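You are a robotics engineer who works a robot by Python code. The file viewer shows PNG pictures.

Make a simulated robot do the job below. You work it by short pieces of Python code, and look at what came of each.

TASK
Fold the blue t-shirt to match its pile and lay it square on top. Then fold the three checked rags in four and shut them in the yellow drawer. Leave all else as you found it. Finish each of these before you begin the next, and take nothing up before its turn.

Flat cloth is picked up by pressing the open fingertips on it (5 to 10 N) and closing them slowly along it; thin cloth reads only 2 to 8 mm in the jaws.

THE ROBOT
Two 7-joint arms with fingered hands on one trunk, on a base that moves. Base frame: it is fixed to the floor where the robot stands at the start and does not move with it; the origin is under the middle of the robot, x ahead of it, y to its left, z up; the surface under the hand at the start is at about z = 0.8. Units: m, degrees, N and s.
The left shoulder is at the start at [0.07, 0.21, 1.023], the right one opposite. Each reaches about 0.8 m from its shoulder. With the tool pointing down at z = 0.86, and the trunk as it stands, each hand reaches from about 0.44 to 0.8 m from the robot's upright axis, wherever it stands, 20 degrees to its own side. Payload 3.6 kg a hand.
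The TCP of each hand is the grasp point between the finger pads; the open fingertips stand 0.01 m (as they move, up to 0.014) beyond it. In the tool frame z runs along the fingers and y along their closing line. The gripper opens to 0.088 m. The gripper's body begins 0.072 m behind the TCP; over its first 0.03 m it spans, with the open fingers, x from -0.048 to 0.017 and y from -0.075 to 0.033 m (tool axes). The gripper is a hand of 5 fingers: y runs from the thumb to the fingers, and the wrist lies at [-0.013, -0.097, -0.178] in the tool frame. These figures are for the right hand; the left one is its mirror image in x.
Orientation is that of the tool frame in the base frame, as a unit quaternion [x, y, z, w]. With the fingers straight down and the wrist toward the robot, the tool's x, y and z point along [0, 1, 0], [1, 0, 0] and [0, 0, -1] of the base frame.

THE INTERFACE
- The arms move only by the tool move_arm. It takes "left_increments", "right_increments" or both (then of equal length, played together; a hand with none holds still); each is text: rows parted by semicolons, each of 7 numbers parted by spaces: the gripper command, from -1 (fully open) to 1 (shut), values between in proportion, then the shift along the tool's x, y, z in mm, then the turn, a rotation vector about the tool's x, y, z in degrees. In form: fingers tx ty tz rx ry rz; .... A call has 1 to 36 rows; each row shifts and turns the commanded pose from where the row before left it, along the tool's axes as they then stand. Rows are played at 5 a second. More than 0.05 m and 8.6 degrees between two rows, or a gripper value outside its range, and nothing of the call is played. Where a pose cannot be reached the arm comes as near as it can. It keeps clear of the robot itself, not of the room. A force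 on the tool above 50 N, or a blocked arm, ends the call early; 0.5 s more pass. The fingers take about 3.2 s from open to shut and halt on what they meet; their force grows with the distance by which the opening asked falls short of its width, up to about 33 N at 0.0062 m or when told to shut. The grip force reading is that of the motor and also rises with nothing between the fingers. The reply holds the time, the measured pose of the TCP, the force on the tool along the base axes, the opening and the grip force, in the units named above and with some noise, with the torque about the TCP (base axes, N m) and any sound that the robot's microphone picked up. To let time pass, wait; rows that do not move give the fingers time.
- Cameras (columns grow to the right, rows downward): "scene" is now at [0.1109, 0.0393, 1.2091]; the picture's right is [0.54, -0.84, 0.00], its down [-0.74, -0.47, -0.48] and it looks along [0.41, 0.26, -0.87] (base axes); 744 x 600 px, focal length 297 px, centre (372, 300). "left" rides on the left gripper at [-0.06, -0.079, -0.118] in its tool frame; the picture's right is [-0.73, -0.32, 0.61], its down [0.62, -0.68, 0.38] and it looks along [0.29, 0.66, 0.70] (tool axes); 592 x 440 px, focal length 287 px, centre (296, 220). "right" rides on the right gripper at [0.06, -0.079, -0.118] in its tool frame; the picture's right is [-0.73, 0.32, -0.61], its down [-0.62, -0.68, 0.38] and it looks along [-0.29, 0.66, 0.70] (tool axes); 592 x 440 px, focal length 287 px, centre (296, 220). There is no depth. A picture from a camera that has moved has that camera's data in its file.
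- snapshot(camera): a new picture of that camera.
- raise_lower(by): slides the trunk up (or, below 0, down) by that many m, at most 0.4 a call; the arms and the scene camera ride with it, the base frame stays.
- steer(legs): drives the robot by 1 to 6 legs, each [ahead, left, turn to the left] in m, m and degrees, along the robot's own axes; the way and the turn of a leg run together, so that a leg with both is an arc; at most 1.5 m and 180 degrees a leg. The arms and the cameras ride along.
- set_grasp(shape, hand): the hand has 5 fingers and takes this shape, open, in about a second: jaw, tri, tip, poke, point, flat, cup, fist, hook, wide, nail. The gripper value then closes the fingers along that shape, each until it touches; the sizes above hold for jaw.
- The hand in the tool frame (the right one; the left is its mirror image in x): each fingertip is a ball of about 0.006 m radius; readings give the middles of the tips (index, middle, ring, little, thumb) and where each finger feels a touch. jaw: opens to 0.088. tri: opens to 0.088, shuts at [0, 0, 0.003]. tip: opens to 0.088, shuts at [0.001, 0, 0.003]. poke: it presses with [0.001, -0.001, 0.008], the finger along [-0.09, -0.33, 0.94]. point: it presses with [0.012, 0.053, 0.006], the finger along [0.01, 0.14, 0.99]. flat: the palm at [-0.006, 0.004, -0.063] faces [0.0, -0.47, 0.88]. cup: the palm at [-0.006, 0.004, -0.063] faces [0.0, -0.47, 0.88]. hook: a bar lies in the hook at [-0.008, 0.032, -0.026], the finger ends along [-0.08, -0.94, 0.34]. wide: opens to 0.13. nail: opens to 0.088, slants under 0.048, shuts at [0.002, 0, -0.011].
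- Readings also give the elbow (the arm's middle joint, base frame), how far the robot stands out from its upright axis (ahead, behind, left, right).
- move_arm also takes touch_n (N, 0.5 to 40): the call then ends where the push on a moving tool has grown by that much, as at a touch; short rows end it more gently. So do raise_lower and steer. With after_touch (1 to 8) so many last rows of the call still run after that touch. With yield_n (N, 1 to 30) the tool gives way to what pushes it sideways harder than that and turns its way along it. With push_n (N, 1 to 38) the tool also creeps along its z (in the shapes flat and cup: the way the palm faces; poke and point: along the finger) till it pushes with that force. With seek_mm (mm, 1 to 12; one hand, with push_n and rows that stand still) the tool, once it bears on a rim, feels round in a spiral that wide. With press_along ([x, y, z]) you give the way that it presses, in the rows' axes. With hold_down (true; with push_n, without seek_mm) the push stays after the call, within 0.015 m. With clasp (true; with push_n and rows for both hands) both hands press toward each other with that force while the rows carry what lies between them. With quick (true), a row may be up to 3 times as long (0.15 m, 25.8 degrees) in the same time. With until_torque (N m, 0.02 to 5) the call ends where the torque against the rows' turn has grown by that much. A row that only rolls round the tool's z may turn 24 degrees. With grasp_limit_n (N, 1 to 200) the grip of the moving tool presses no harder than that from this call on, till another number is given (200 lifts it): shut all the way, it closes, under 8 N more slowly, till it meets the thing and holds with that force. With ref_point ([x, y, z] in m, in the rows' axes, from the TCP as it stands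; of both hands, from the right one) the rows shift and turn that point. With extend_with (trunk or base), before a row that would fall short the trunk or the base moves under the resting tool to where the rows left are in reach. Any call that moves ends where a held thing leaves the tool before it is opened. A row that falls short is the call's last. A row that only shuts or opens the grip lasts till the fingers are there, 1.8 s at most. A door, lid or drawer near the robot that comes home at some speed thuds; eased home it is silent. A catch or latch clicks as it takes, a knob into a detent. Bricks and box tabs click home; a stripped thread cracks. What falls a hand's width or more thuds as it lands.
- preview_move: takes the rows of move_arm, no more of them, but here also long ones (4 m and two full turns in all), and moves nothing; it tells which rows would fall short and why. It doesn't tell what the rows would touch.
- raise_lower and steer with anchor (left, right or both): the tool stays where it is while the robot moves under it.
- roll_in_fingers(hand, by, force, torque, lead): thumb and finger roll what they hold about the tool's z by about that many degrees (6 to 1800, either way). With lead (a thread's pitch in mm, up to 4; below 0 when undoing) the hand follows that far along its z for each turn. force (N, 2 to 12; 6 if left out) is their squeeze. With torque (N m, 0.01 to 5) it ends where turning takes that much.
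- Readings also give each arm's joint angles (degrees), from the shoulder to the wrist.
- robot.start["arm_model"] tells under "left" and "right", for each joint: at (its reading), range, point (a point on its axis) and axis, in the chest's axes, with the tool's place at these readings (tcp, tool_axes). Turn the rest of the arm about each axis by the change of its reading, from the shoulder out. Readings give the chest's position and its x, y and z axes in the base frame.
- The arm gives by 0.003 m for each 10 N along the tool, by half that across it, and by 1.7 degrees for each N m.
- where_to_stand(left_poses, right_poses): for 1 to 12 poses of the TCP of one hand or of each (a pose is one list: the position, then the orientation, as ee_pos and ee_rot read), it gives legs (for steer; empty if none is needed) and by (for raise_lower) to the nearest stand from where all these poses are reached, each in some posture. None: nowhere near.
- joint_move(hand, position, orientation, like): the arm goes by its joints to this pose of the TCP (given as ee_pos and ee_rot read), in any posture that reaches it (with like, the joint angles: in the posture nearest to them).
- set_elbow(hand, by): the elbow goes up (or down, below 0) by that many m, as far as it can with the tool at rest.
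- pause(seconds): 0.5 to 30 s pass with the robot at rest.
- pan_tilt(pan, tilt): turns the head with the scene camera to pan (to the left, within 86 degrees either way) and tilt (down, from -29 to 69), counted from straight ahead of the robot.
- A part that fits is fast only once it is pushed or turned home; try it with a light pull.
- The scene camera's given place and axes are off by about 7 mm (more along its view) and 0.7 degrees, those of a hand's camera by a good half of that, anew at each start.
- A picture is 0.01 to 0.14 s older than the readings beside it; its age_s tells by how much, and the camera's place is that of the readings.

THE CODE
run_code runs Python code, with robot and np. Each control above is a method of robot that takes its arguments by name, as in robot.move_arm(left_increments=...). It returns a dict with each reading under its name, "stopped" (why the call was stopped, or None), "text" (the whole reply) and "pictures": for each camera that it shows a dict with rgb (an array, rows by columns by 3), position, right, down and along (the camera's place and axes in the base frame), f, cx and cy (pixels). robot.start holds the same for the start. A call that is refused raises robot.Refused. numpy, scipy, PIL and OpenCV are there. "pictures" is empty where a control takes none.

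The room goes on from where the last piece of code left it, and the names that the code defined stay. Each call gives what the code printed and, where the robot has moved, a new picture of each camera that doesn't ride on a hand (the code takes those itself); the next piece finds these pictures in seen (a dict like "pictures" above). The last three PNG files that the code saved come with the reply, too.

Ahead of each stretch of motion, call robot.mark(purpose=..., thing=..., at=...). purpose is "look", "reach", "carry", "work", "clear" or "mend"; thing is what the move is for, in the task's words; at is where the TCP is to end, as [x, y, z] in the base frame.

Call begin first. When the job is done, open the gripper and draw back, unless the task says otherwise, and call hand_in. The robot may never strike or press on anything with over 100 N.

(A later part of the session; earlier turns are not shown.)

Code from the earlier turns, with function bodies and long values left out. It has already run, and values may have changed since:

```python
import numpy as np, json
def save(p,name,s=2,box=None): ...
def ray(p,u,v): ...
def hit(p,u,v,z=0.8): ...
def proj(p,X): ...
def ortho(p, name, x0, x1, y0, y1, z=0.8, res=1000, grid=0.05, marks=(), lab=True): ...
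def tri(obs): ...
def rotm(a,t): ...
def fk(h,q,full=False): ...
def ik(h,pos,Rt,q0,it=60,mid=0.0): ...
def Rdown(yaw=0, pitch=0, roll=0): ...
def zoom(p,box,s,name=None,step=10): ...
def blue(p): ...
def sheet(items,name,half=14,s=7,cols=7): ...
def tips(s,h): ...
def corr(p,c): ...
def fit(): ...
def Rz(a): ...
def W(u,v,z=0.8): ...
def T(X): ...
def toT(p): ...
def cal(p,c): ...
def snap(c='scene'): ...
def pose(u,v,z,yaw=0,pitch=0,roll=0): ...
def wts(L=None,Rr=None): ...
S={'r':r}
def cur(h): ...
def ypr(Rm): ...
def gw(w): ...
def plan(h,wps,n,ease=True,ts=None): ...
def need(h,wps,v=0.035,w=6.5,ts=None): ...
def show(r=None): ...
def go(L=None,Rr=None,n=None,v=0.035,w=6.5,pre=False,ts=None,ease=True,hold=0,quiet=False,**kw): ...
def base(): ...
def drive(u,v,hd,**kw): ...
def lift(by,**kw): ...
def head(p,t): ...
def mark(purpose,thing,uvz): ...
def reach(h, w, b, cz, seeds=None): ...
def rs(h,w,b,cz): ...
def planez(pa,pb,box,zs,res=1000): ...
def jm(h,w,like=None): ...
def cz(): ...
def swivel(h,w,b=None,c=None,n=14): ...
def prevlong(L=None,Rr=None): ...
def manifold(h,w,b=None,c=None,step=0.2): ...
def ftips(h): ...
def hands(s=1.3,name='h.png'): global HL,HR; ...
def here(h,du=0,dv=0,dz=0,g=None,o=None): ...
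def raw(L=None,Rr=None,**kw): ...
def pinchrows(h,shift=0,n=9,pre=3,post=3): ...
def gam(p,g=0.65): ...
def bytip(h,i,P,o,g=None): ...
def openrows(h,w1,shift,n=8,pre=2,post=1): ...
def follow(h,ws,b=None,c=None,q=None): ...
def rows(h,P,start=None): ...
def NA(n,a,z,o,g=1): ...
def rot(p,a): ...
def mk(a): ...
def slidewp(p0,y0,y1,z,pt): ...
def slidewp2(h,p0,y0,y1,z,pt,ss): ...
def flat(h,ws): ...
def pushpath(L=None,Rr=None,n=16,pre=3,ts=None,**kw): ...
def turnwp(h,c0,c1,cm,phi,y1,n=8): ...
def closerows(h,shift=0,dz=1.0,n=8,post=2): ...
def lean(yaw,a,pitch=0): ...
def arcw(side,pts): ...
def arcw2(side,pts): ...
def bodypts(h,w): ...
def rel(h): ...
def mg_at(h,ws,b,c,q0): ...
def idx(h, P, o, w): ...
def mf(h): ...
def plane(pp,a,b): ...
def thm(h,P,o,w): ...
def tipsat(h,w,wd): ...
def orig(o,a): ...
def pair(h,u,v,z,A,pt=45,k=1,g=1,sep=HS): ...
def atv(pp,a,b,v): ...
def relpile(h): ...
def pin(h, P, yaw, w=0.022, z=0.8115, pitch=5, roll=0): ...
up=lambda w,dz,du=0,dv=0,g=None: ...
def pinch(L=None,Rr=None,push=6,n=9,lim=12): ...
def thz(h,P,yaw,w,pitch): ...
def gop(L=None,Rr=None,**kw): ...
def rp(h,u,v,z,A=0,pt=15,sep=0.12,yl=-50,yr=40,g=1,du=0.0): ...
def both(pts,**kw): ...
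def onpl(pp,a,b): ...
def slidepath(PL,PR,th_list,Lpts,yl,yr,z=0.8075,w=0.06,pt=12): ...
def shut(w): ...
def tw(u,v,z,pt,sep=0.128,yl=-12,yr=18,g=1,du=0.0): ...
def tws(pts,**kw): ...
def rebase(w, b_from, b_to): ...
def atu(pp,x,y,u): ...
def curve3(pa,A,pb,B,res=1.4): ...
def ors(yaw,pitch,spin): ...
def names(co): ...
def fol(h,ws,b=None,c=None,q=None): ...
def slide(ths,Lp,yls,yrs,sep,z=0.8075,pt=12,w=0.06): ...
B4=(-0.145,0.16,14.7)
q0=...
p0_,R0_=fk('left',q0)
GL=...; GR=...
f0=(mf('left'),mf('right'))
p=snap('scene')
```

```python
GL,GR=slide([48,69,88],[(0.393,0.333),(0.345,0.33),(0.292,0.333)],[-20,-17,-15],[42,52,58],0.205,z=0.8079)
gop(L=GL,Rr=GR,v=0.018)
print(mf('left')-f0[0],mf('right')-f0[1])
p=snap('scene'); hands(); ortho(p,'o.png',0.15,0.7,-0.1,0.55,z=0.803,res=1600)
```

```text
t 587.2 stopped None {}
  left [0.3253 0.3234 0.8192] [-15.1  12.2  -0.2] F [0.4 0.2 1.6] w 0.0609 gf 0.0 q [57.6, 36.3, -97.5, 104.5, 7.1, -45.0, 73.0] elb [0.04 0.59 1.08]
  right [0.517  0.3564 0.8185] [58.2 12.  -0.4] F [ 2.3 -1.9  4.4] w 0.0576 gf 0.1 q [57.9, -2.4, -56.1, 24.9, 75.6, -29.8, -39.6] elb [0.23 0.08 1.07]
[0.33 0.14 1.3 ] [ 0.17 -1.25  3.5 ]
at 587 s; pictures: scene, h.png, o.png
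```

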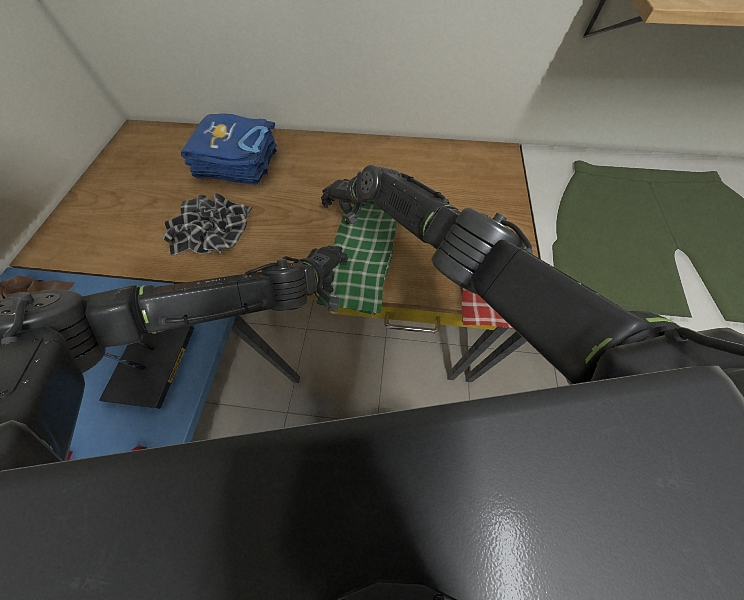

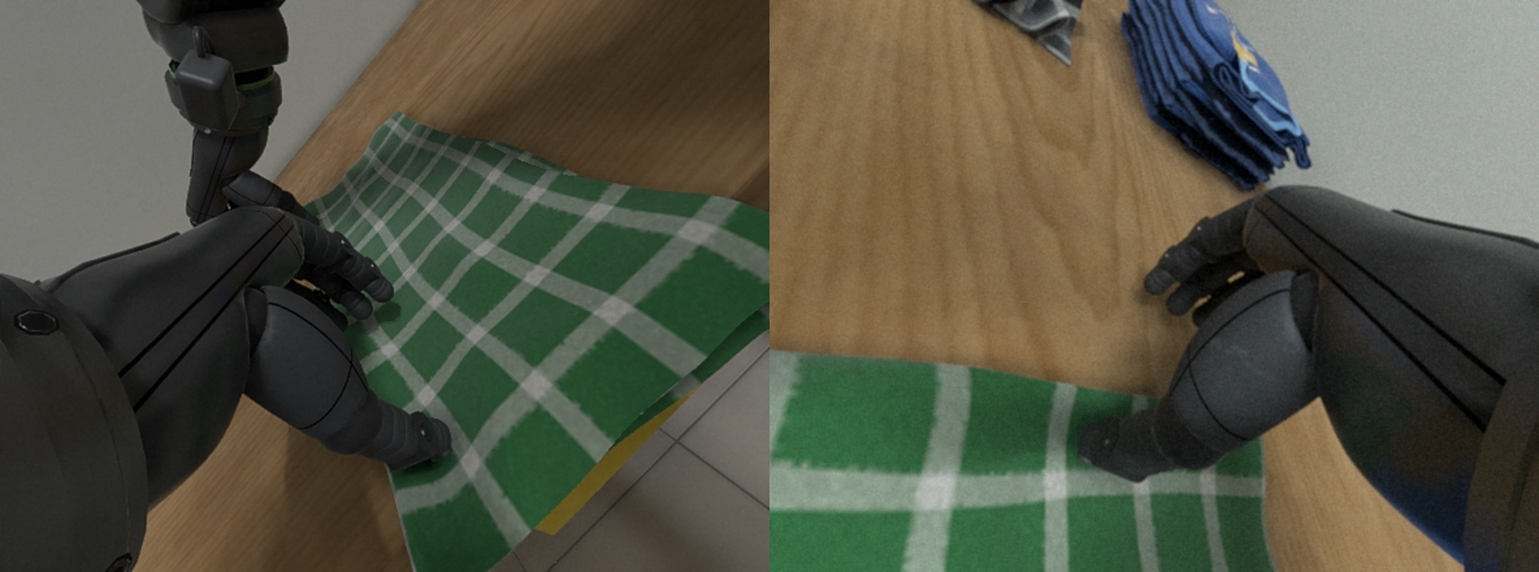

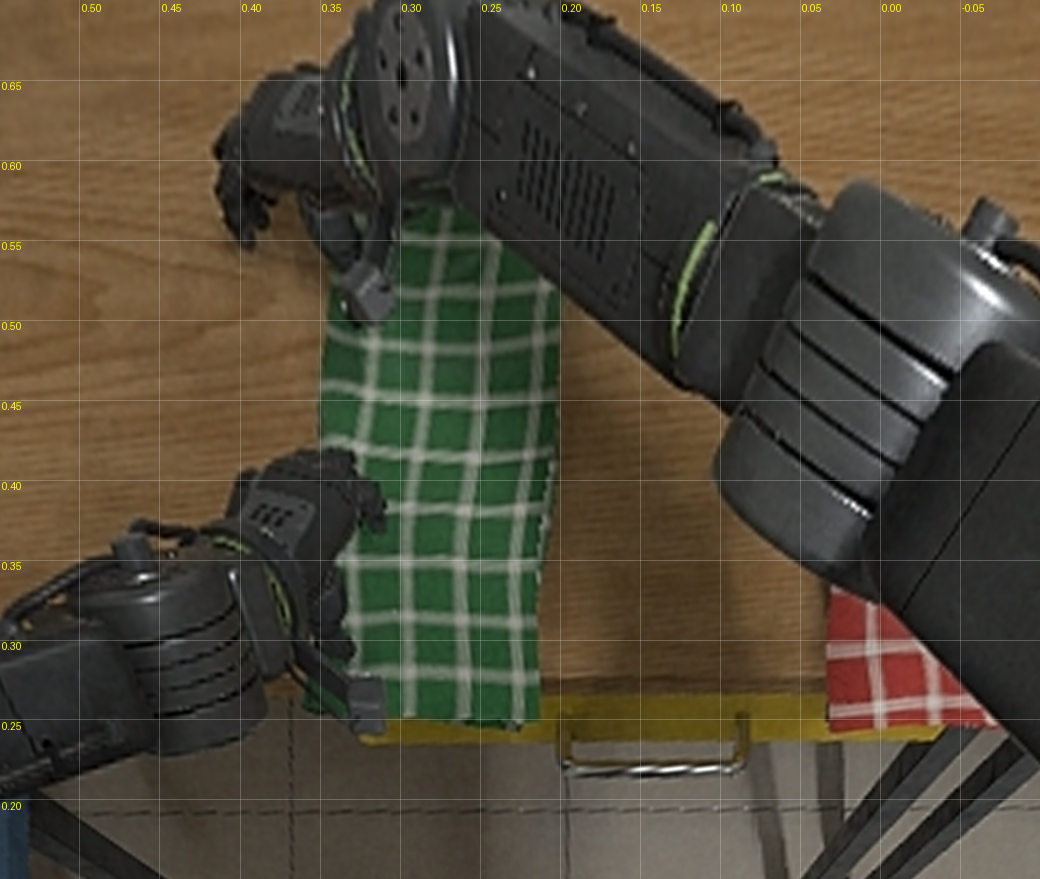

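```python
oL=(-10,68,0); oR=(24,68,0)
Lw=[(0.315,0.325,0.845,-14,18,0,gw(0.056)),(0.25,0.343,0.835,-12,48,0,gw(0.052)),thm('left',(0.218,0.350,0.764),oL,0.052)]
Rw=[(0.505,0.345,0.86,56,15,0,gw(0.056)),(0.32,0.245,0.87,40,45,0,gw(0.052)),thm('right',(0.222,0.212,0.764),oR,0.052)]
fol('left',Lw); fol('right',Rw)
mark('reach','green checked rag',Lw[-1][:3])
gop(L=Lw,Rr=Rw,v=0.035)
p=snap('scene'); hands(); ortho(p,'o.png',0.15,0.65,0.05,0.5,z=0.803,res=2000)
```

```text
left [0.315, 0.325, 0.845, -14.0, 18.0, 0.0] [ 43  40 -81 110   1 -47  64] err 0.000 mg 33 elb [-0.01  0.6   1.04] wr [0.18 0.37 0.98] pin 0.14
   left [0.25, 0.343, 0.835, -12.0, 48.0, 0.0] [  2  42 -56 110 -80 -30 110] err 0.000 mg 34 elb [-0.16  0.57  0.98] wr [0.06 0.4  0.88] pin 0.22
   left [0.227, 0.348, 0.795, -10.0, 68.0, 0.0] [  12   37  -78   85 -113  -64  145] err 0.000 mg 16 elb [-0.12  0.55  0.97] wr [0.03 0.4  0.77] pin 0.22
right [0.505, 0.345, 0.86, 56.0, 15.0, 0.0] [ 56  10 -63  50  61 -31 -11] err 0.000 mg 32 elb [0.24 0.02 1.06] wr [0.44 0.22 1.01]
   right [0.32, 0.245, 0.87, 40.0, 45.0, 0.0] [ -6  20 -32 112 -27 -18  41] err 0.000 mg 32 elb [-0.01 -0.11  0.93] wr [0.18 0.11 0.93]
   right [0.23, 0.216, 0.795, 24.0, 68.0, 0.0] [-26  -1 -21  85   9  46 -19] err 0.000 mg 21 elb [-0.13 -0.04  0.93] wr [0.05 0.12 0.77]
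t 591.8 stopped None {}
  left [0.2271 0.3483 0.7946] [-9.6 68.  -0.2] F [0.1 2.1 3. ] w 0.0531 gf 0.2 q [18.8, 37.9, -89.1, 85.7, -105.3, -70.1, 142.5] elb [-0.09  0.56  0.98]
  right [0.2278 0.216  0.7966] [23.7 68.1  0.3] F [ 4.4 -1.3  0.8] w 0.0531 gf 0.0 q [-12.6, 18.3, -50.8, 86.1, -127.7, -59.1, 133.9] elb [-0.05 -0.11  0.93]
at 592 s; pictures: scene, h.png, o.png
```

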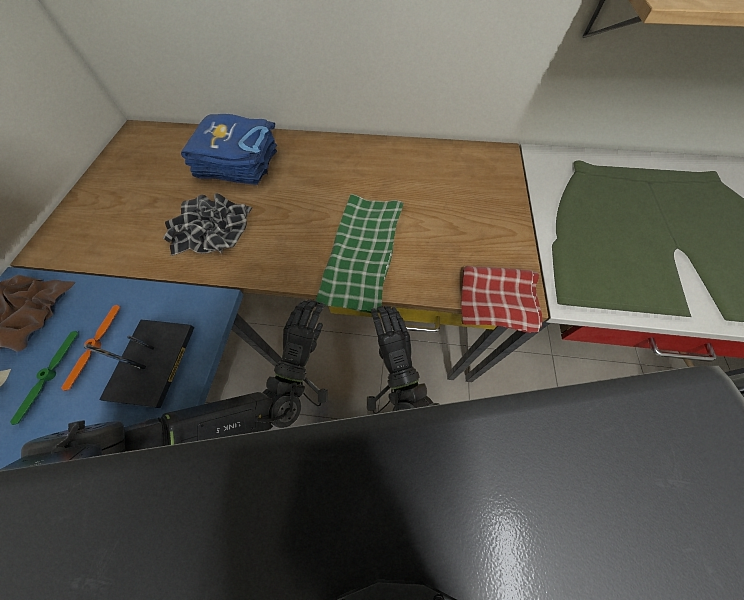

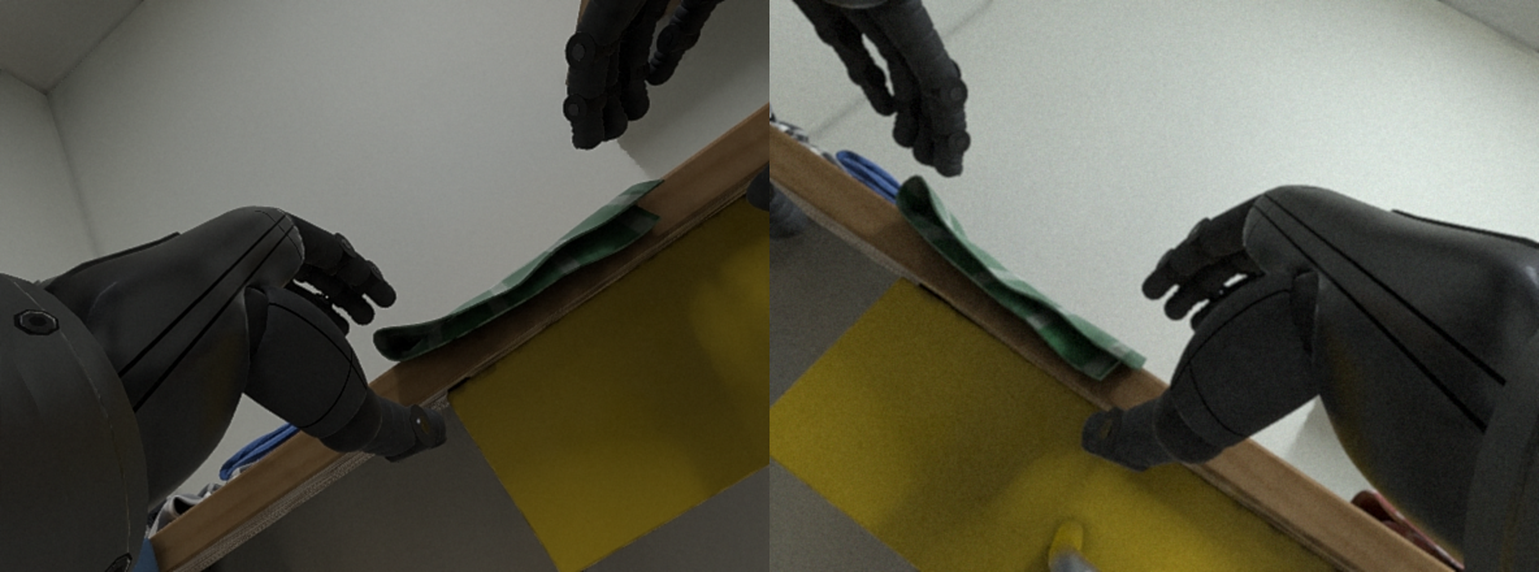

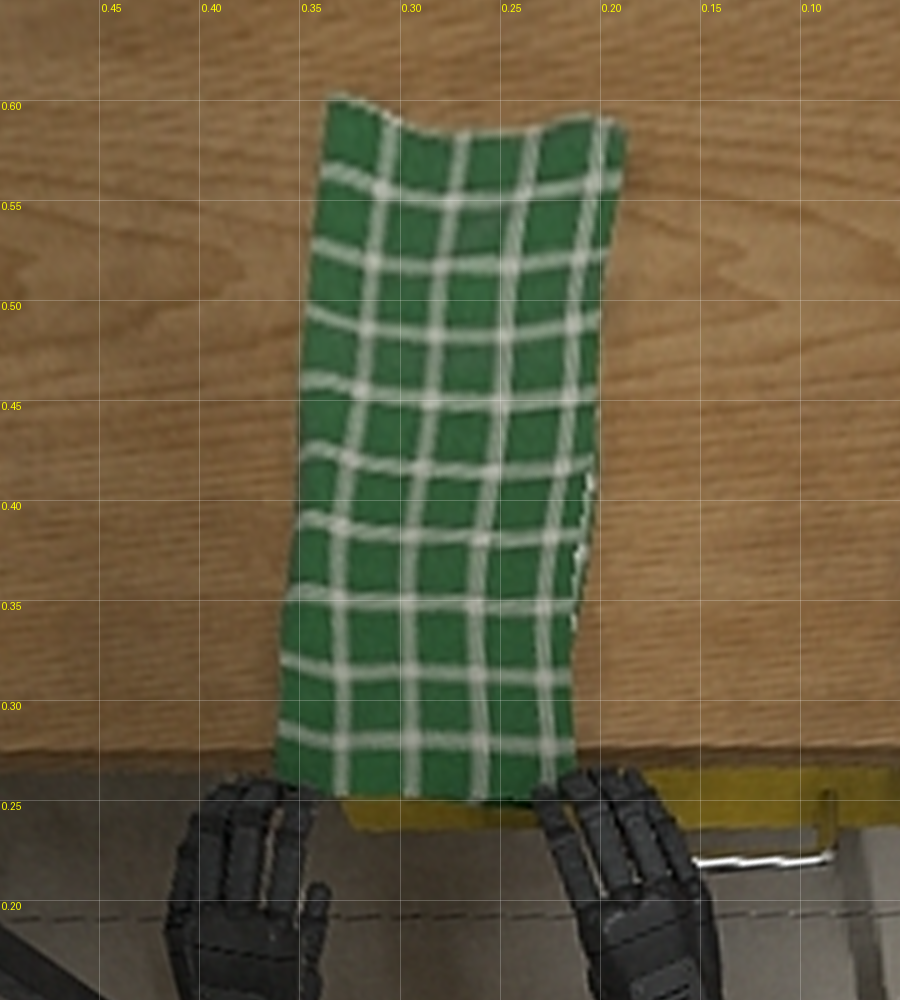

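```python
for nm,l_,r_ in [('fold',(375,338),(134,186)),('fold low',(392,361),(140,228)),('top R',(664,180),(377,361)),('bot R',(654,228),(331,381))]:
    print(nm,tri([(HL,l_[0]/1.3,l_[1]/1.3),(HR,r_[0]/1.3,r_[1]/1.3)]))
```

```text
fold (array([0.24231814, 0.35514376, 0.80518371]), [array([4.2, 5. ]), array([ 3.3, -5.4])])
fold low (array([0.27360645, 0.3614154 , 0.79601284]), [array([5.3, 6.2]), array([ 4.2, -6.8])])
top R (array([0.25365718, 0.21207297, 0.7953153 ]), [array([-1.3, -1.4]), array([-0.9,  1.5])])
bot R (array([0.26185719, 0.22544469, 0.77944512]), [array([1.8, 1.7]), array([ 1.2, -1.9])])
at 592 s; pictures: none, as the robot has not moved
```

```python
oL=(-10,68,0); oR=(22,68,0)
Lw=[thm('left',(0.255,0.344,0.766),oL,0.052),thm('left',(0.265,0.342,0.772),oL,0.048),thm('left',(0.264,0.342,0.789),oL,0.032)]
Rw=[thm('right',(0.256,0.234,0.764),oR,0.052),thm('right',(0.2665,0.238,0.768),oR,0.05),thm('right',(0.2655,0.238,0.787),oR,0.032)]
gop(L=Lw,Rr=Rw,n=12,ts=[0.4,0.62,1.0])
hands()
```

```text
t 594.8 stopped None {}
  left [0.2699 0.3416 0.8116] [-9.6 68.  -0.2] F [-0.1  1.8  2.8] w 0.0318 gf 0.0 q [22.4, 35.7, -86.8, 85.6, -102.4, -65.0, 141.3] elb [-0.07  0.56  0.98]
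  right [0.2707 0.239  0.8077] [21.5 68.   0.2] F [ 4.2 -1.4 -0.3] w 0.0318 gf 0.0 q [-7.6, 14.3, -49.0, 84.1, -124.2, -55.3, 130.7] elb [-0.03 -0.08  0.92]
at 595 s; pictures: scene, h.png
```

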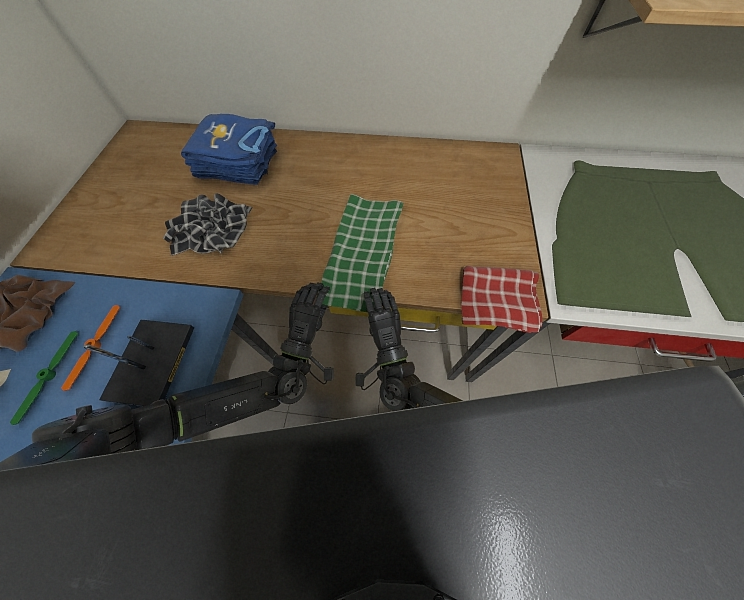

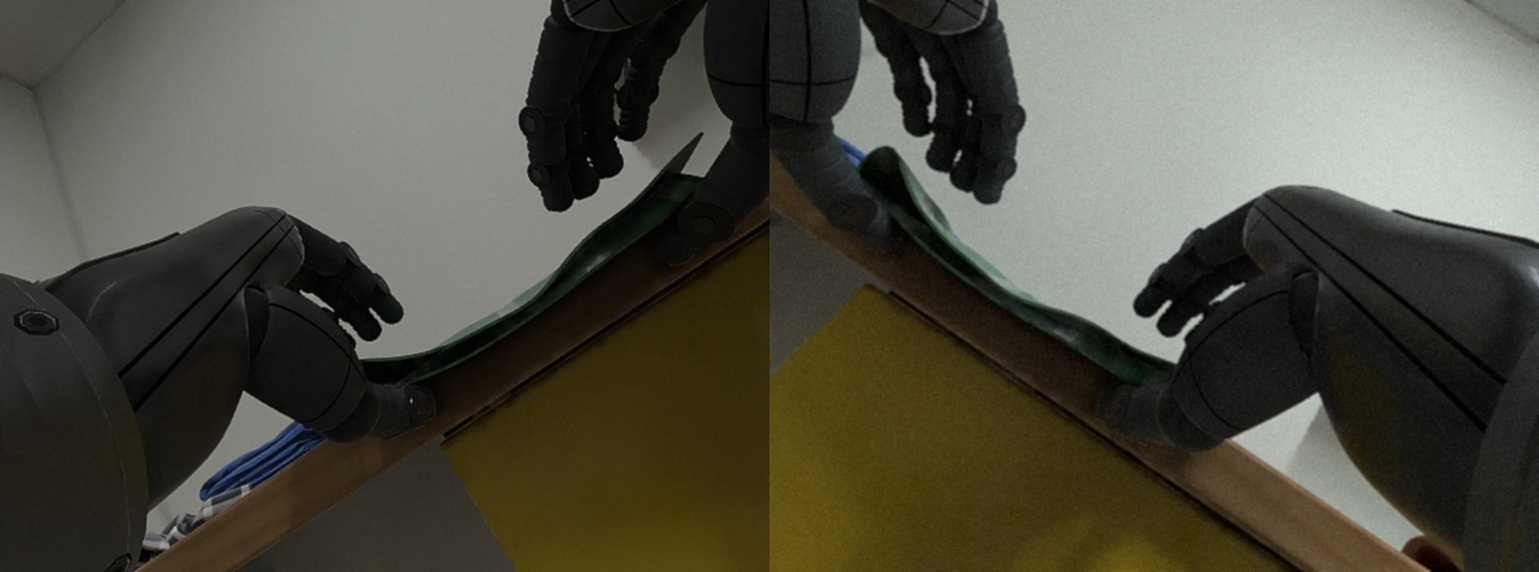

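```python
Lw=[shut(thm('left',(0.2645,0.342,0.800),oL,0.002))]
Rw=[shut(thm('right',(0.2655,0.238,0.799),oR,0.002))]
gop(L=Lw,Rr=Rw,n=8,hold=2,ease=False,grasp_limit_n=14)
hands()
kw=dict(sep=0.103,yl=-16,yr=22); VC=0.131
B5=(-0.265,0.12,0)
Ls,Rs=tws([(0.232,VC,1.095,42),(0.29,VC,1.093,42),(0.355,VC,1.075,42),(0.42,VC,1.01,42),(0.475,VC,0.905,42),(0.35,VC,0.88,40),(0.27,VC,0.82,38)],**kw)
fol('left',Ls,b=B5,c=1.222); fol('right',Rs,b=B5,c=1.222)
b0=base(); l,r=tw(0.245,VC,1.135,42,**kw); l,r=rebase(l,b0,B5),rebase(r,b0,B5); print(np.round(l,3),np.round(r,3))
Ll=[(0.29,0.342,0.87,-10,60,0,1),(0.33,0.345,1.0,-6,50,0,1),l]; Rl=[(0.29,0.24,0.87,26,60,0,1),(0.345,0.245,1.0,34,50,0,1),r]
fol('left',Ll); fol('right',Rl); rr=go(L=Ll,Rr=Rl,v=0.03,pre=True,quiet=True)
```

```text
t 598.8 stopped None {}
  left [0.2642 0.3415 0.809 ] [-9.6 68.  -0.2] F [-0.1  1.8  3.2] w 0.0051 gf 13.7 q [21.8, 35.9, -87.0, 85.6, -102.8, -65.7, 141.3] elb [-0.07  0.56  0.98]
  right [0.2652 0.2384 0.8075] [22.2 67.9  0.1] F [ 4.4 -1.2  0.6] w 0.0048 gf 13.6 q [-8.1, 14.8, -49.4, 84.7, -124.3, -55.5, 130.7] elb [-0.03 -0.08  0.92]
left [0.232, 0.182, 1.095, -16.0, 42.0, 0.0] [ 47  42 -59 138  -3 -73  64] err 0.000 mg 5 elb [-0.01  0.52  1.07] wr [0.05 0.25 1.16] pin 0.22
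   left [0.29, 0.182, 1.093, -16.0, 42.0, 0.0] [ 49  39 -57 126   0 -64  61] err 0.000 mg 16 elb [0.   0.5  1.07] wr [0.11 0.25 1.16] pin 0.23
   left [0.355, 0.182, 1.075, -16.0, 42.0, 0.0] [ 50  34 -56 110   1 -54  58] err 0.000 mg 27 elb [0.02 0.48 1.07] wr [0.17 0.25 1.14] pin 0.24
   left [0.42, 0.182, 1.01, -16.0, 42.0, 0.0] [ 48  27 -55  89  -5 -38  58] err 0.000 mg 43 elb [0.03 0.45 1.05] wr [0.24 0.25 1.08] pin 0.25
   left [0.475, 0.182, 0.905, -16.0, 42.0, 0.0] [ 45  11 -47  55 -26 -14  66] err 0.000 mg 34 elb [0.03 0.37 1.02] wr [0.29 0.25 0.97] pin 0.32
   left [0.35, 0.182, 0.88, -16.0, 40.0, 0.0] [ 26  24 -48  90 -26 -30  64] err 0.000 mg 46 elb [-0.05  0.43  0.97] wr [0.17 0.25 0.95] pin 0.28
   left [0.27, 0.182, 0.82, -16.0, 38.0, 0.0] [ 10  24 -44  96 -40 -29  68] err 0.000 mg 46 elb [-0.12  0.43  0.94] wr [0.09 0.25 0.9 ] pin 0.31
right [0.232, 0.08, 1.095, 22.0, 42.0, 0.0] [ 31  30 -42 136   1 -68  41] err 0.000 mg 7 elb [-0.03 -0.23  1.  ] wr [ 0.06 -0.    1.16]
   right [0.29, 0.08, 1.093, 22.0, 42.0, 0.0] [ 39  30 -44 124   5 -60  43] err 0.000 mg 20 elb [-0.01 -0.23  1.02] wr [ 0.12 -0.    1.16]
   right [0.355, 0.08, 1.075, 22.0, 42.0, 0.0] [ 44  28 -47 108   7 -49  43] err 0.000 mg 31 elb [ 0.01 -0.22  1.03] wr [ 0.18 -0.    1.14]
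   right [0.42, 0.08, 1.01, 22.0, 42.0, 0.0] [ 46  22 -49  86   4 -32  43] err 0.000 mg 45 elb [ 0.02 -0.19  1.03] wr [ 0.25 -0.    1.08]
   right [0.475, 0.08, 0.905, 22.0, 42.0, 0.0] [ 46   9 -46  51  -7  -7  45] err 0.000 mg 31 elb [ 0.04 -0.12  1.03] wr [ 0.3  -0.    0.97]
   right [0.35, 0.08, 0.88, 22.0, 40.0, 0.0] [ 24  19 -43  88 -15 -24  46] err 0.000 mg 42 elb [-0.06 -0.17  0.96] wr [ 0.18 -0.    0.95]
   right [0.27, 0.08, 0.82, 22.0, 38.0, 0.0] [  8  19 -39  95 -28 -21  50] err 0.000 mg 42 elb [-0.13 -0.17  0.93] wr [ 0.1 -0.   0.9]
[ 0.333  0.353  1.135 -1.    42.     0.     1.   ] [ 0.359  0.254  1.135 37.    42.     0.     1.   ]
left [0.29, 0.342, 0.87, -10.0, 60.0, 0.0] [ 16  41 -69 104 -90 -44 124] err 0.000 mg 36 elb [-0.1   0.58  0.99] wr [0.09 0.39 0.88] pin 0.19
   left [0.33, 0.345, 1.0, -6.0, 50.0, 0.0] [ 24  41 -55 126 -31 -46  71] err 0.000 mg 17 elb [-0.07  0.59  1.  ] wr [0.13 0.38 1.04] pin 0.17
   left [0.333, 0.353, 1.135, -1.0, 42.0, 0.0] [ 55  42 -58 137   6 -76  63] err 0.000 mg 5 elb [0.02 0.61 1.09] wr [0.14 0.37 1.2 ] pin 0.17
right [0.29, 0.24, 0.87, 26.0, 60.0, 0.0] [ -4  23 -51 106 -95 -43 105] err 0.000 mg 37 elb [-0.   -0.12  0.93] wr [0.11 0.14 0.88]
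   right [0.345, 0.245, 1.0, 34.0, 50.0, 0.0] [ 11  30 -43 128 -29 -44  54] err 0.000 mg 16 elb [ 0.08 -0.14  0.96] wr [0.19 0.12 1.04]
   right [0.359, 0.254, 1.135, 37.0, 42.0, 0.0] [ 49  36 -50 135   8 -71  53] err 0.000 mg 9 elb [ 0.22 -0.13  1.06] wr [0.21 0.13 1.2 ]
15 rows: every row is in reach
left fingertips at the last pose, as now bent (base frame): [[0.271, 0.403, 1.14], [0.266, 0.417, 1.14], [0.26, 0.43, 1.139], [0.252, 0.442, 1.147], [0.26, 0.406, 1.134]]
right fingertips at the last pose, as now bent (base frame): [[0.309, 0.324, 1.138], [0.319, 0.316, 1.138], [0.326, 0.303, 1.137], [0.331, 0.289, 1.146], [0.305, 0.314, 1.132]]
at 599 s; pictures: scene, h.png
```

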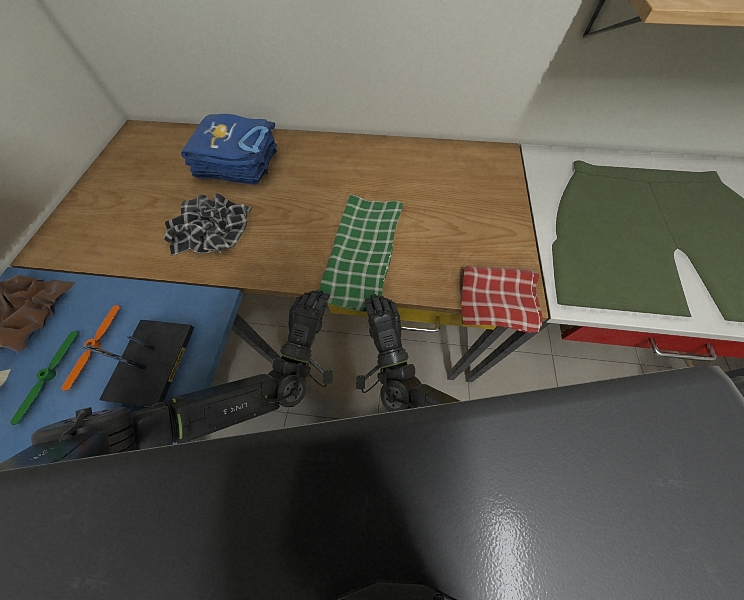

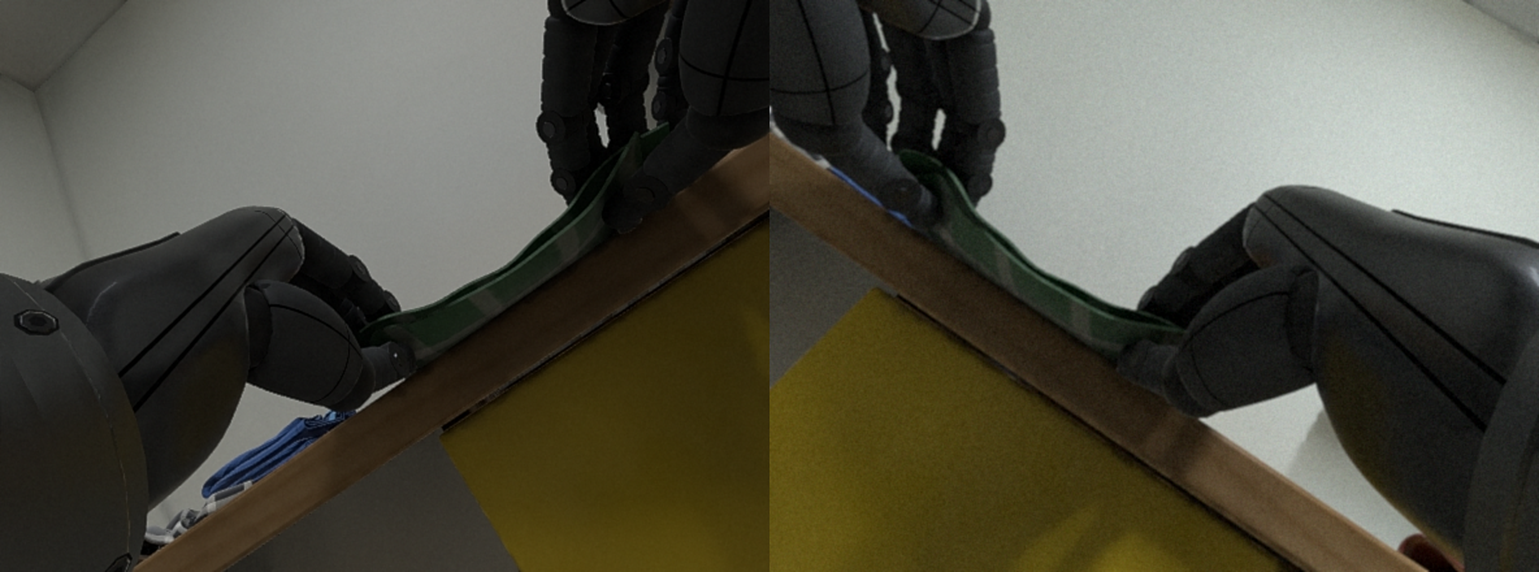

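```python
B5=(-0.28,0.12,0)
l,r=tw(0.24,VC,1.135,42,**kw); l,r=rebase(l,b0,B5),rebase(r,b0,B5)
Ll=[(0.29,0.342,0.87,-10,60,0,1),(0.335,0.346,1.0,-6,50,0,1),l]; Rl=[(0.29,0.24,0.87,26,60,0,1),(0.35,0.246,1.0,34,50,0,1),r]
mark('work','green checked rag',l[:3])
gop(L=Ll,Rr=Rl,v=0.03)
print(S['r']['left_width'],S['r']['right_width'])
mark('carry','green checked rag',(0.24,VC,1.135))
drive(*B5)
head(0,60)
p=snap('scene'); hands(); zoom(p,(300,120,450,300),6,'a.png'); show()
```

```text
t 602.6 stopped None {}
  left [0.3415 0.3544 1.1368] [-1.4 42.1  0.1] F [-0.   1.   1.1] w 0.0051 gf 14.0 q [63.6, 43.9, -66.0, 135.9, 6.6, -74.7, 69.0] elb [0.03 0.63 1.13]
  right [0.3691 0.2563 1.1349] [37.4 42.  -0.1] F [ 2.1 -2.1  0.7] w 0.0045 gf 14.1 q [40.4, 29.6, -40.5, 134.0, 9.1, -71.6, 41.3] elb [ 0.2  -0.1   1.03]
0.0051 0.0045
base [-0.28   0.125 -0.5  ] None [0.54, 0.27, 0.48, 0.42]
t 605.8 stopped None {}
  left [0.2411 0.1796 1.1367] [-16.7  42.3   0.2] F [0.6 0.8 1.8] w 0.0051 gf 14.3 q [63.5, 43.9, -66.0, 135.9, 6.5, -74.7, 69.0] elb [0.01 0.52 1.13]
  right [0.2418 0.0775 1.1348] [21.9 42.   0. ] F [ 2.1 -1.8  1.6] w 0.0045 gf 14.2 q [40.4, 29.5, -40.5, 134.0, 9.1, -71.6, 41.4] elb [-0.01 -0.22  1.03]
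at 606 s; pictures: scene, h.png, a.png
```

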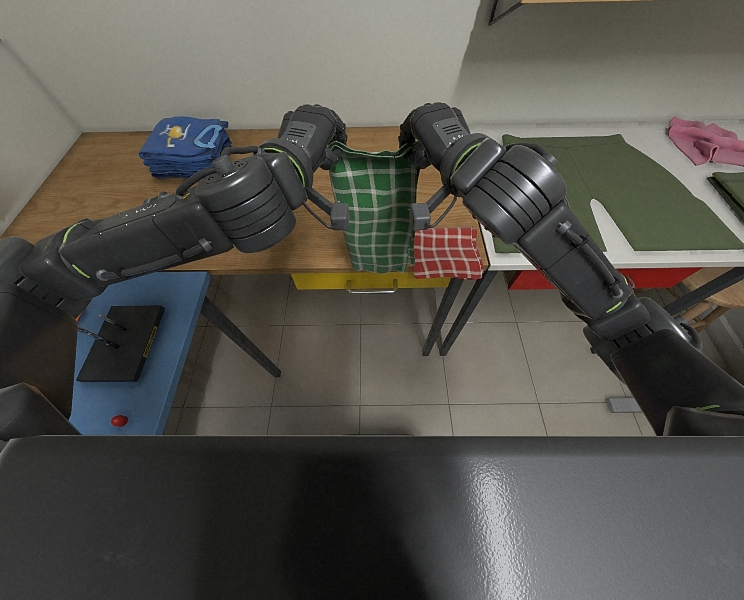

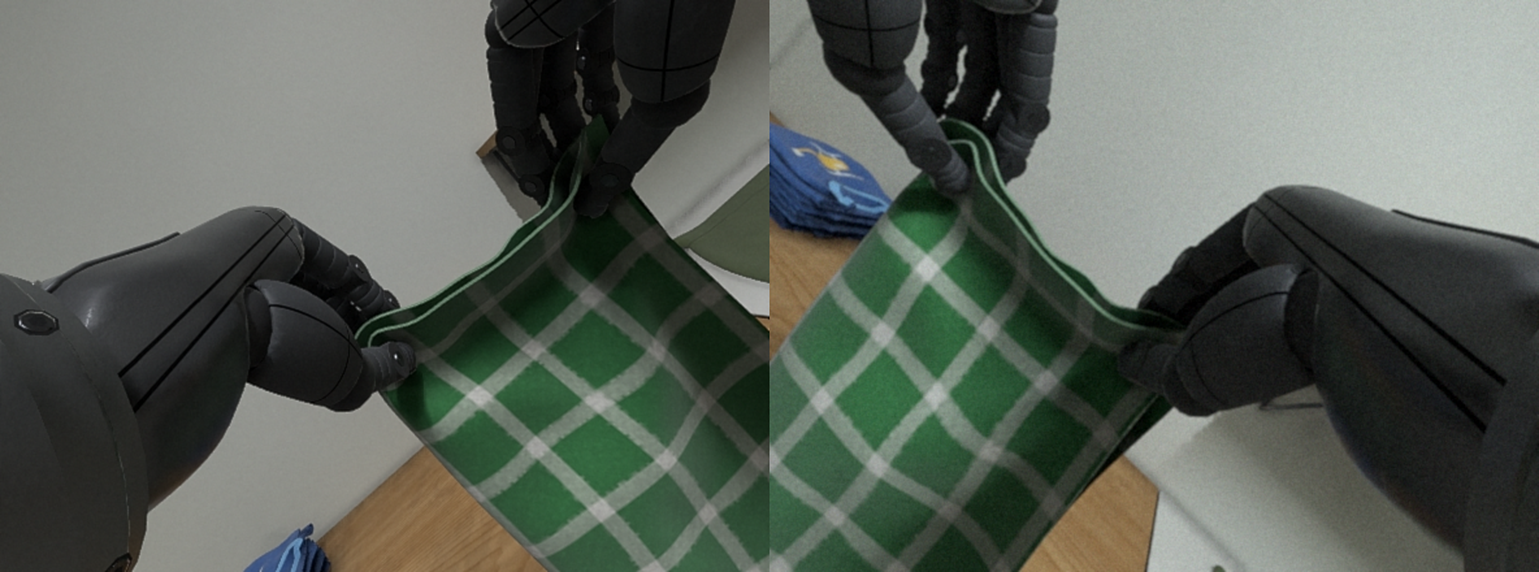

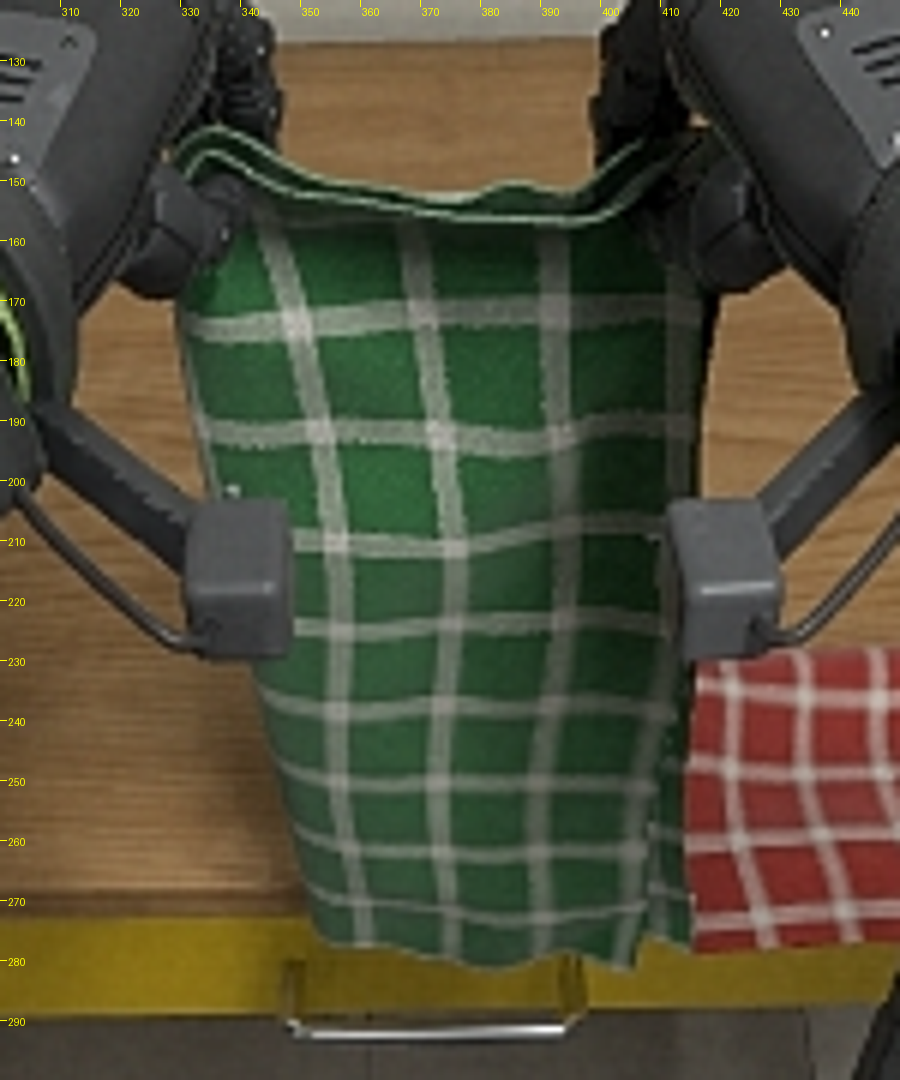

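```python
print([atu(p,x,y,0.25).round(3) for x,y in [(352,277),(405,281),(415,278)]])
VC=0.147
mark('work','green checked rag',(0.47,VC,0.90))
Ls,Rs=tws([(0.232,VC,1.097,42),(0.295,VC,1.096,42),(0.358,VC,1.078,42),(0.425,VC,1.005,42),(0.468,VC,0.905,42)],**kw)
gop(L=Ls[:1],Rr=Rs[:1],v=0.016)
gop(L=Ls[1:],Rr=Rs[1:],v=0.018)
p=snap('scene'); hands(); ortho(p,'o.png',0.15,0.6,-0.1,0.35,z=0.803,res=2200)
```

```text
[array([0.25 , 0.183, 0.799]), array([0.25 , 0.052, 0.779]), array([0.25 , 0.028, 0.792])]
t 608.1 stopped None {}
  left [0.2321 0.1986 1.0974] [-16.2  42.2   0.2] F [0.2 0.7 1.4] w 0.0051 gf 14.0 q [56.4, 48.6, -67.5, 137.7, -1.1, -70.6, 71.7] elb [-0.01  0.54  1.11]
  right [0.2316 0.0952 1.0974] [21.9 42.   0. ] F [ 2.8 -2.8  1.8] w 0.0045 gf 14.3 q [34.6, 27.7, -44.4, 133.7, 0.6, -68.7, 42.7] elb [-0.03 -0.21  1.  ]
t 614.7 stopped None {}
  left [0.467  0.1984 0.9031] [-16.   41.5  -0.1] F [-0.   0.8  1.4] w 0.0051 gf 13.9 q [48.6, 16.7, -57.4, 56.8, -29.9, -15.8, 80.6] elb [0.03 0.4  1.03]
  right [0.4689 0.0965 0.9048] [21.9 42.   0. ] F [ 2.2 -2.1  2.2] w 0.0045 gf 14.1 q [46.0, 5.4, -42.2, 48.9, -2.9, -7.2, 35.7] elb [ 0.03 -0.1   1.02]
at 615 s; pictures: scene, h.png, o.png
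```

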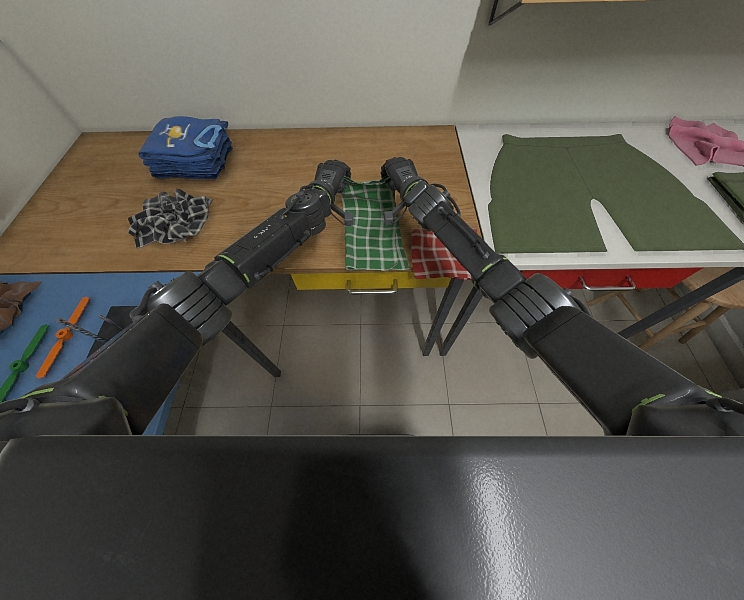

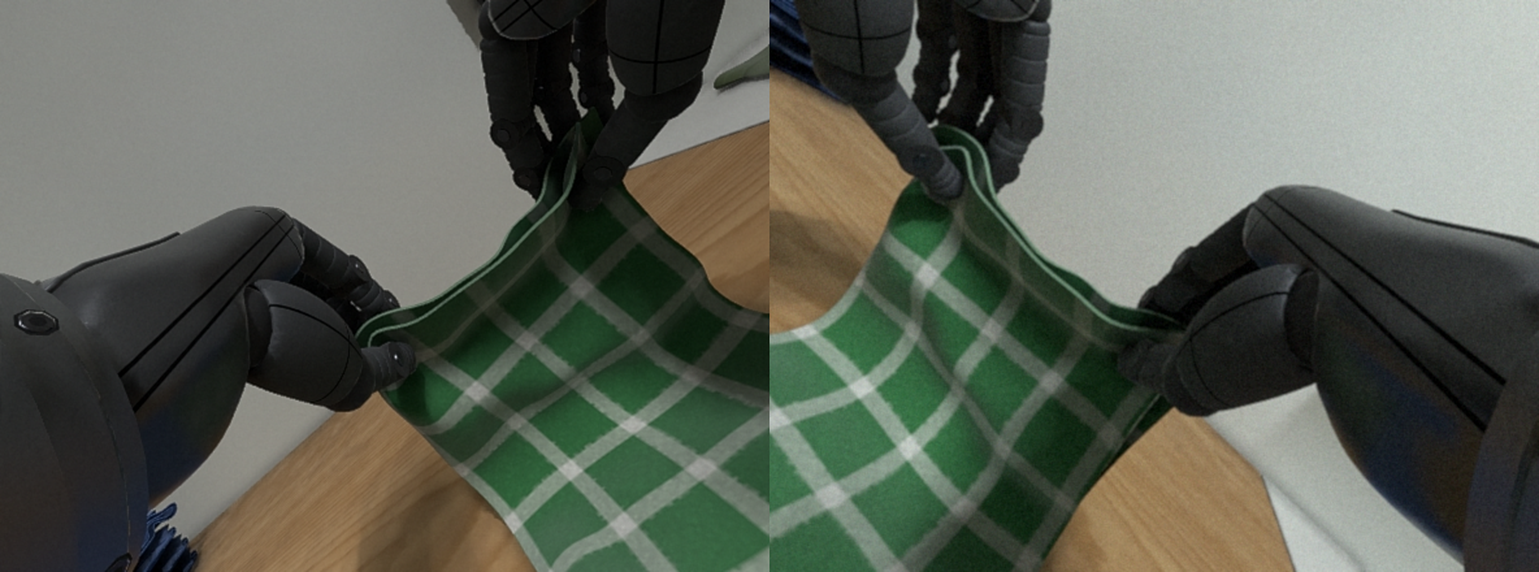

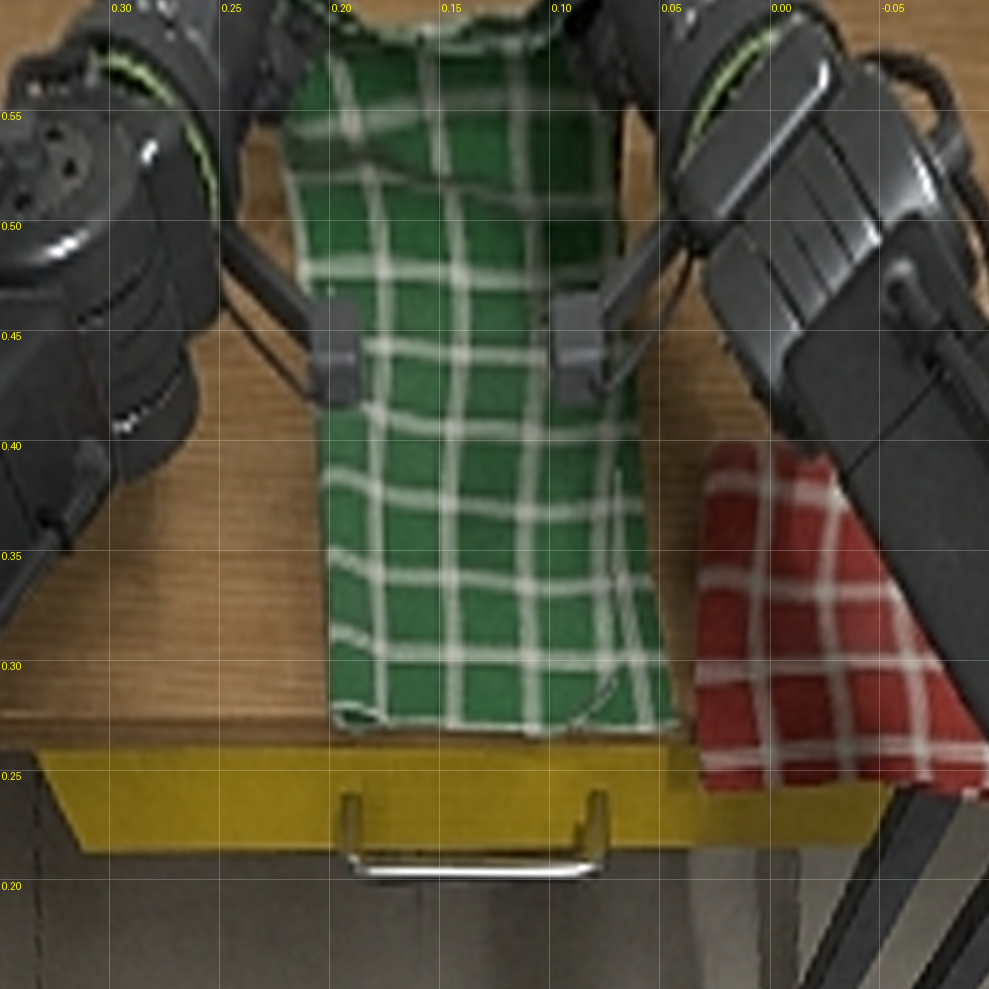

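```python
def snapavg(cam='scene',n=6):
    pp=[snap(cam) for i in range(n)]
    a=dict(pp[0]); a['rgb']=np.mean([q['rgb'] for q in pp],0).astype(np.uint8); return a
p=snapavg(); zoom(p,(335,235,420,280),16,'a.png',step=5)
```

```text
at 615 s; pictures: a.png
```

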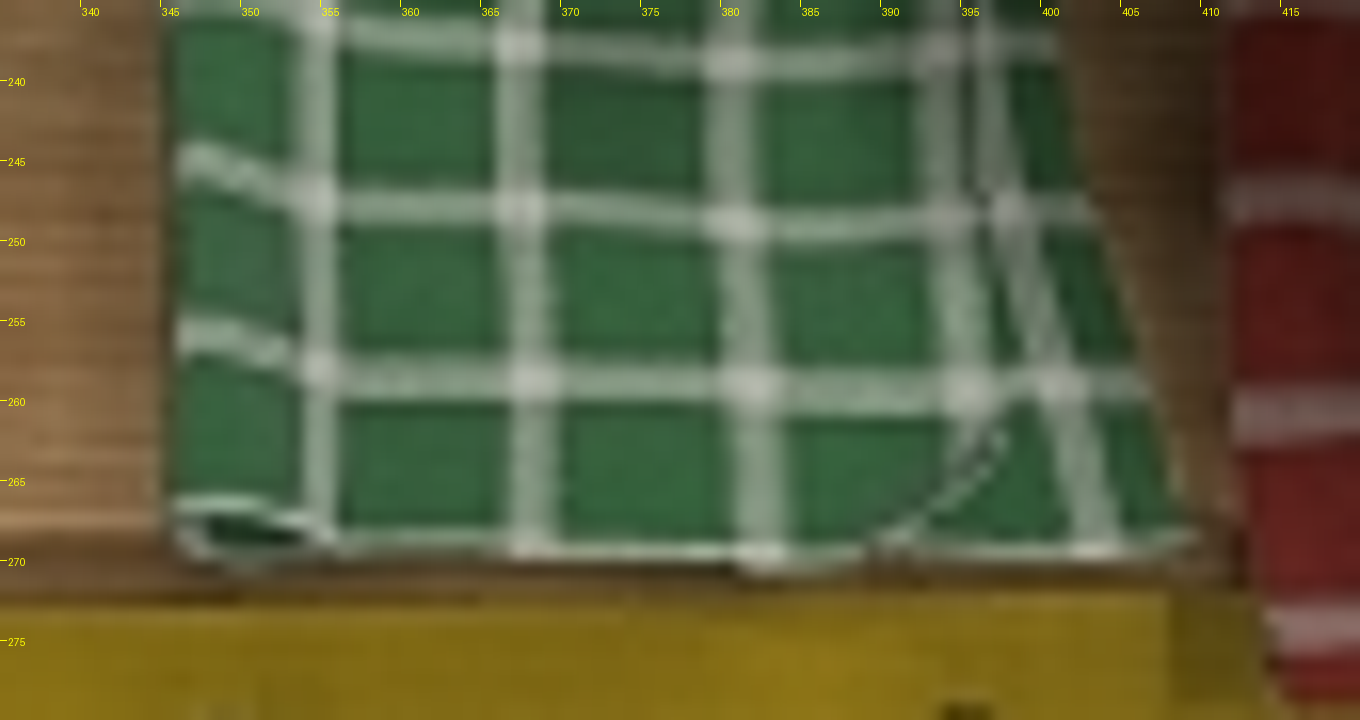

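```python
Ls,Rs=tws([(0.44,0.144,0.905,42),(0.385,0.138,0.895,40),(0.335,0.134,0.872,38),(0.315,0.133,0.855,36)],**kw)
gop(L=Ls,Rr=Rs,v=0.016)
p=snap('scene'); hands(); ortho(p,'o.png',0.15,0.6,-0.1,0.35,z=0.803,res=2200)
```

```text
t 618.1 stopped None {}
  left [0.3151 0.1842 0.8548] [-15.5  36.2  -0.4] F [0.3 0.4 1.2] w 0.0051 gf 13.7 q [31.8, 30.5, -62.7, 93.2, -28.2, -38.1, 78.1] elb [-0.05  0.46  0.99]
  right [0.3145 0.0811 0.8554] [22.  36.1  0.1] F [ 2.1 -1.8  2. ] w 0.0045 gf 14.1 q [18.1, 17.6, -38.5, 91.0, -8.6, -25.7, 35.0] elb [-0.09 -0.16  0.95]
at 618 s; pictures: scene, h.png, o.png
```

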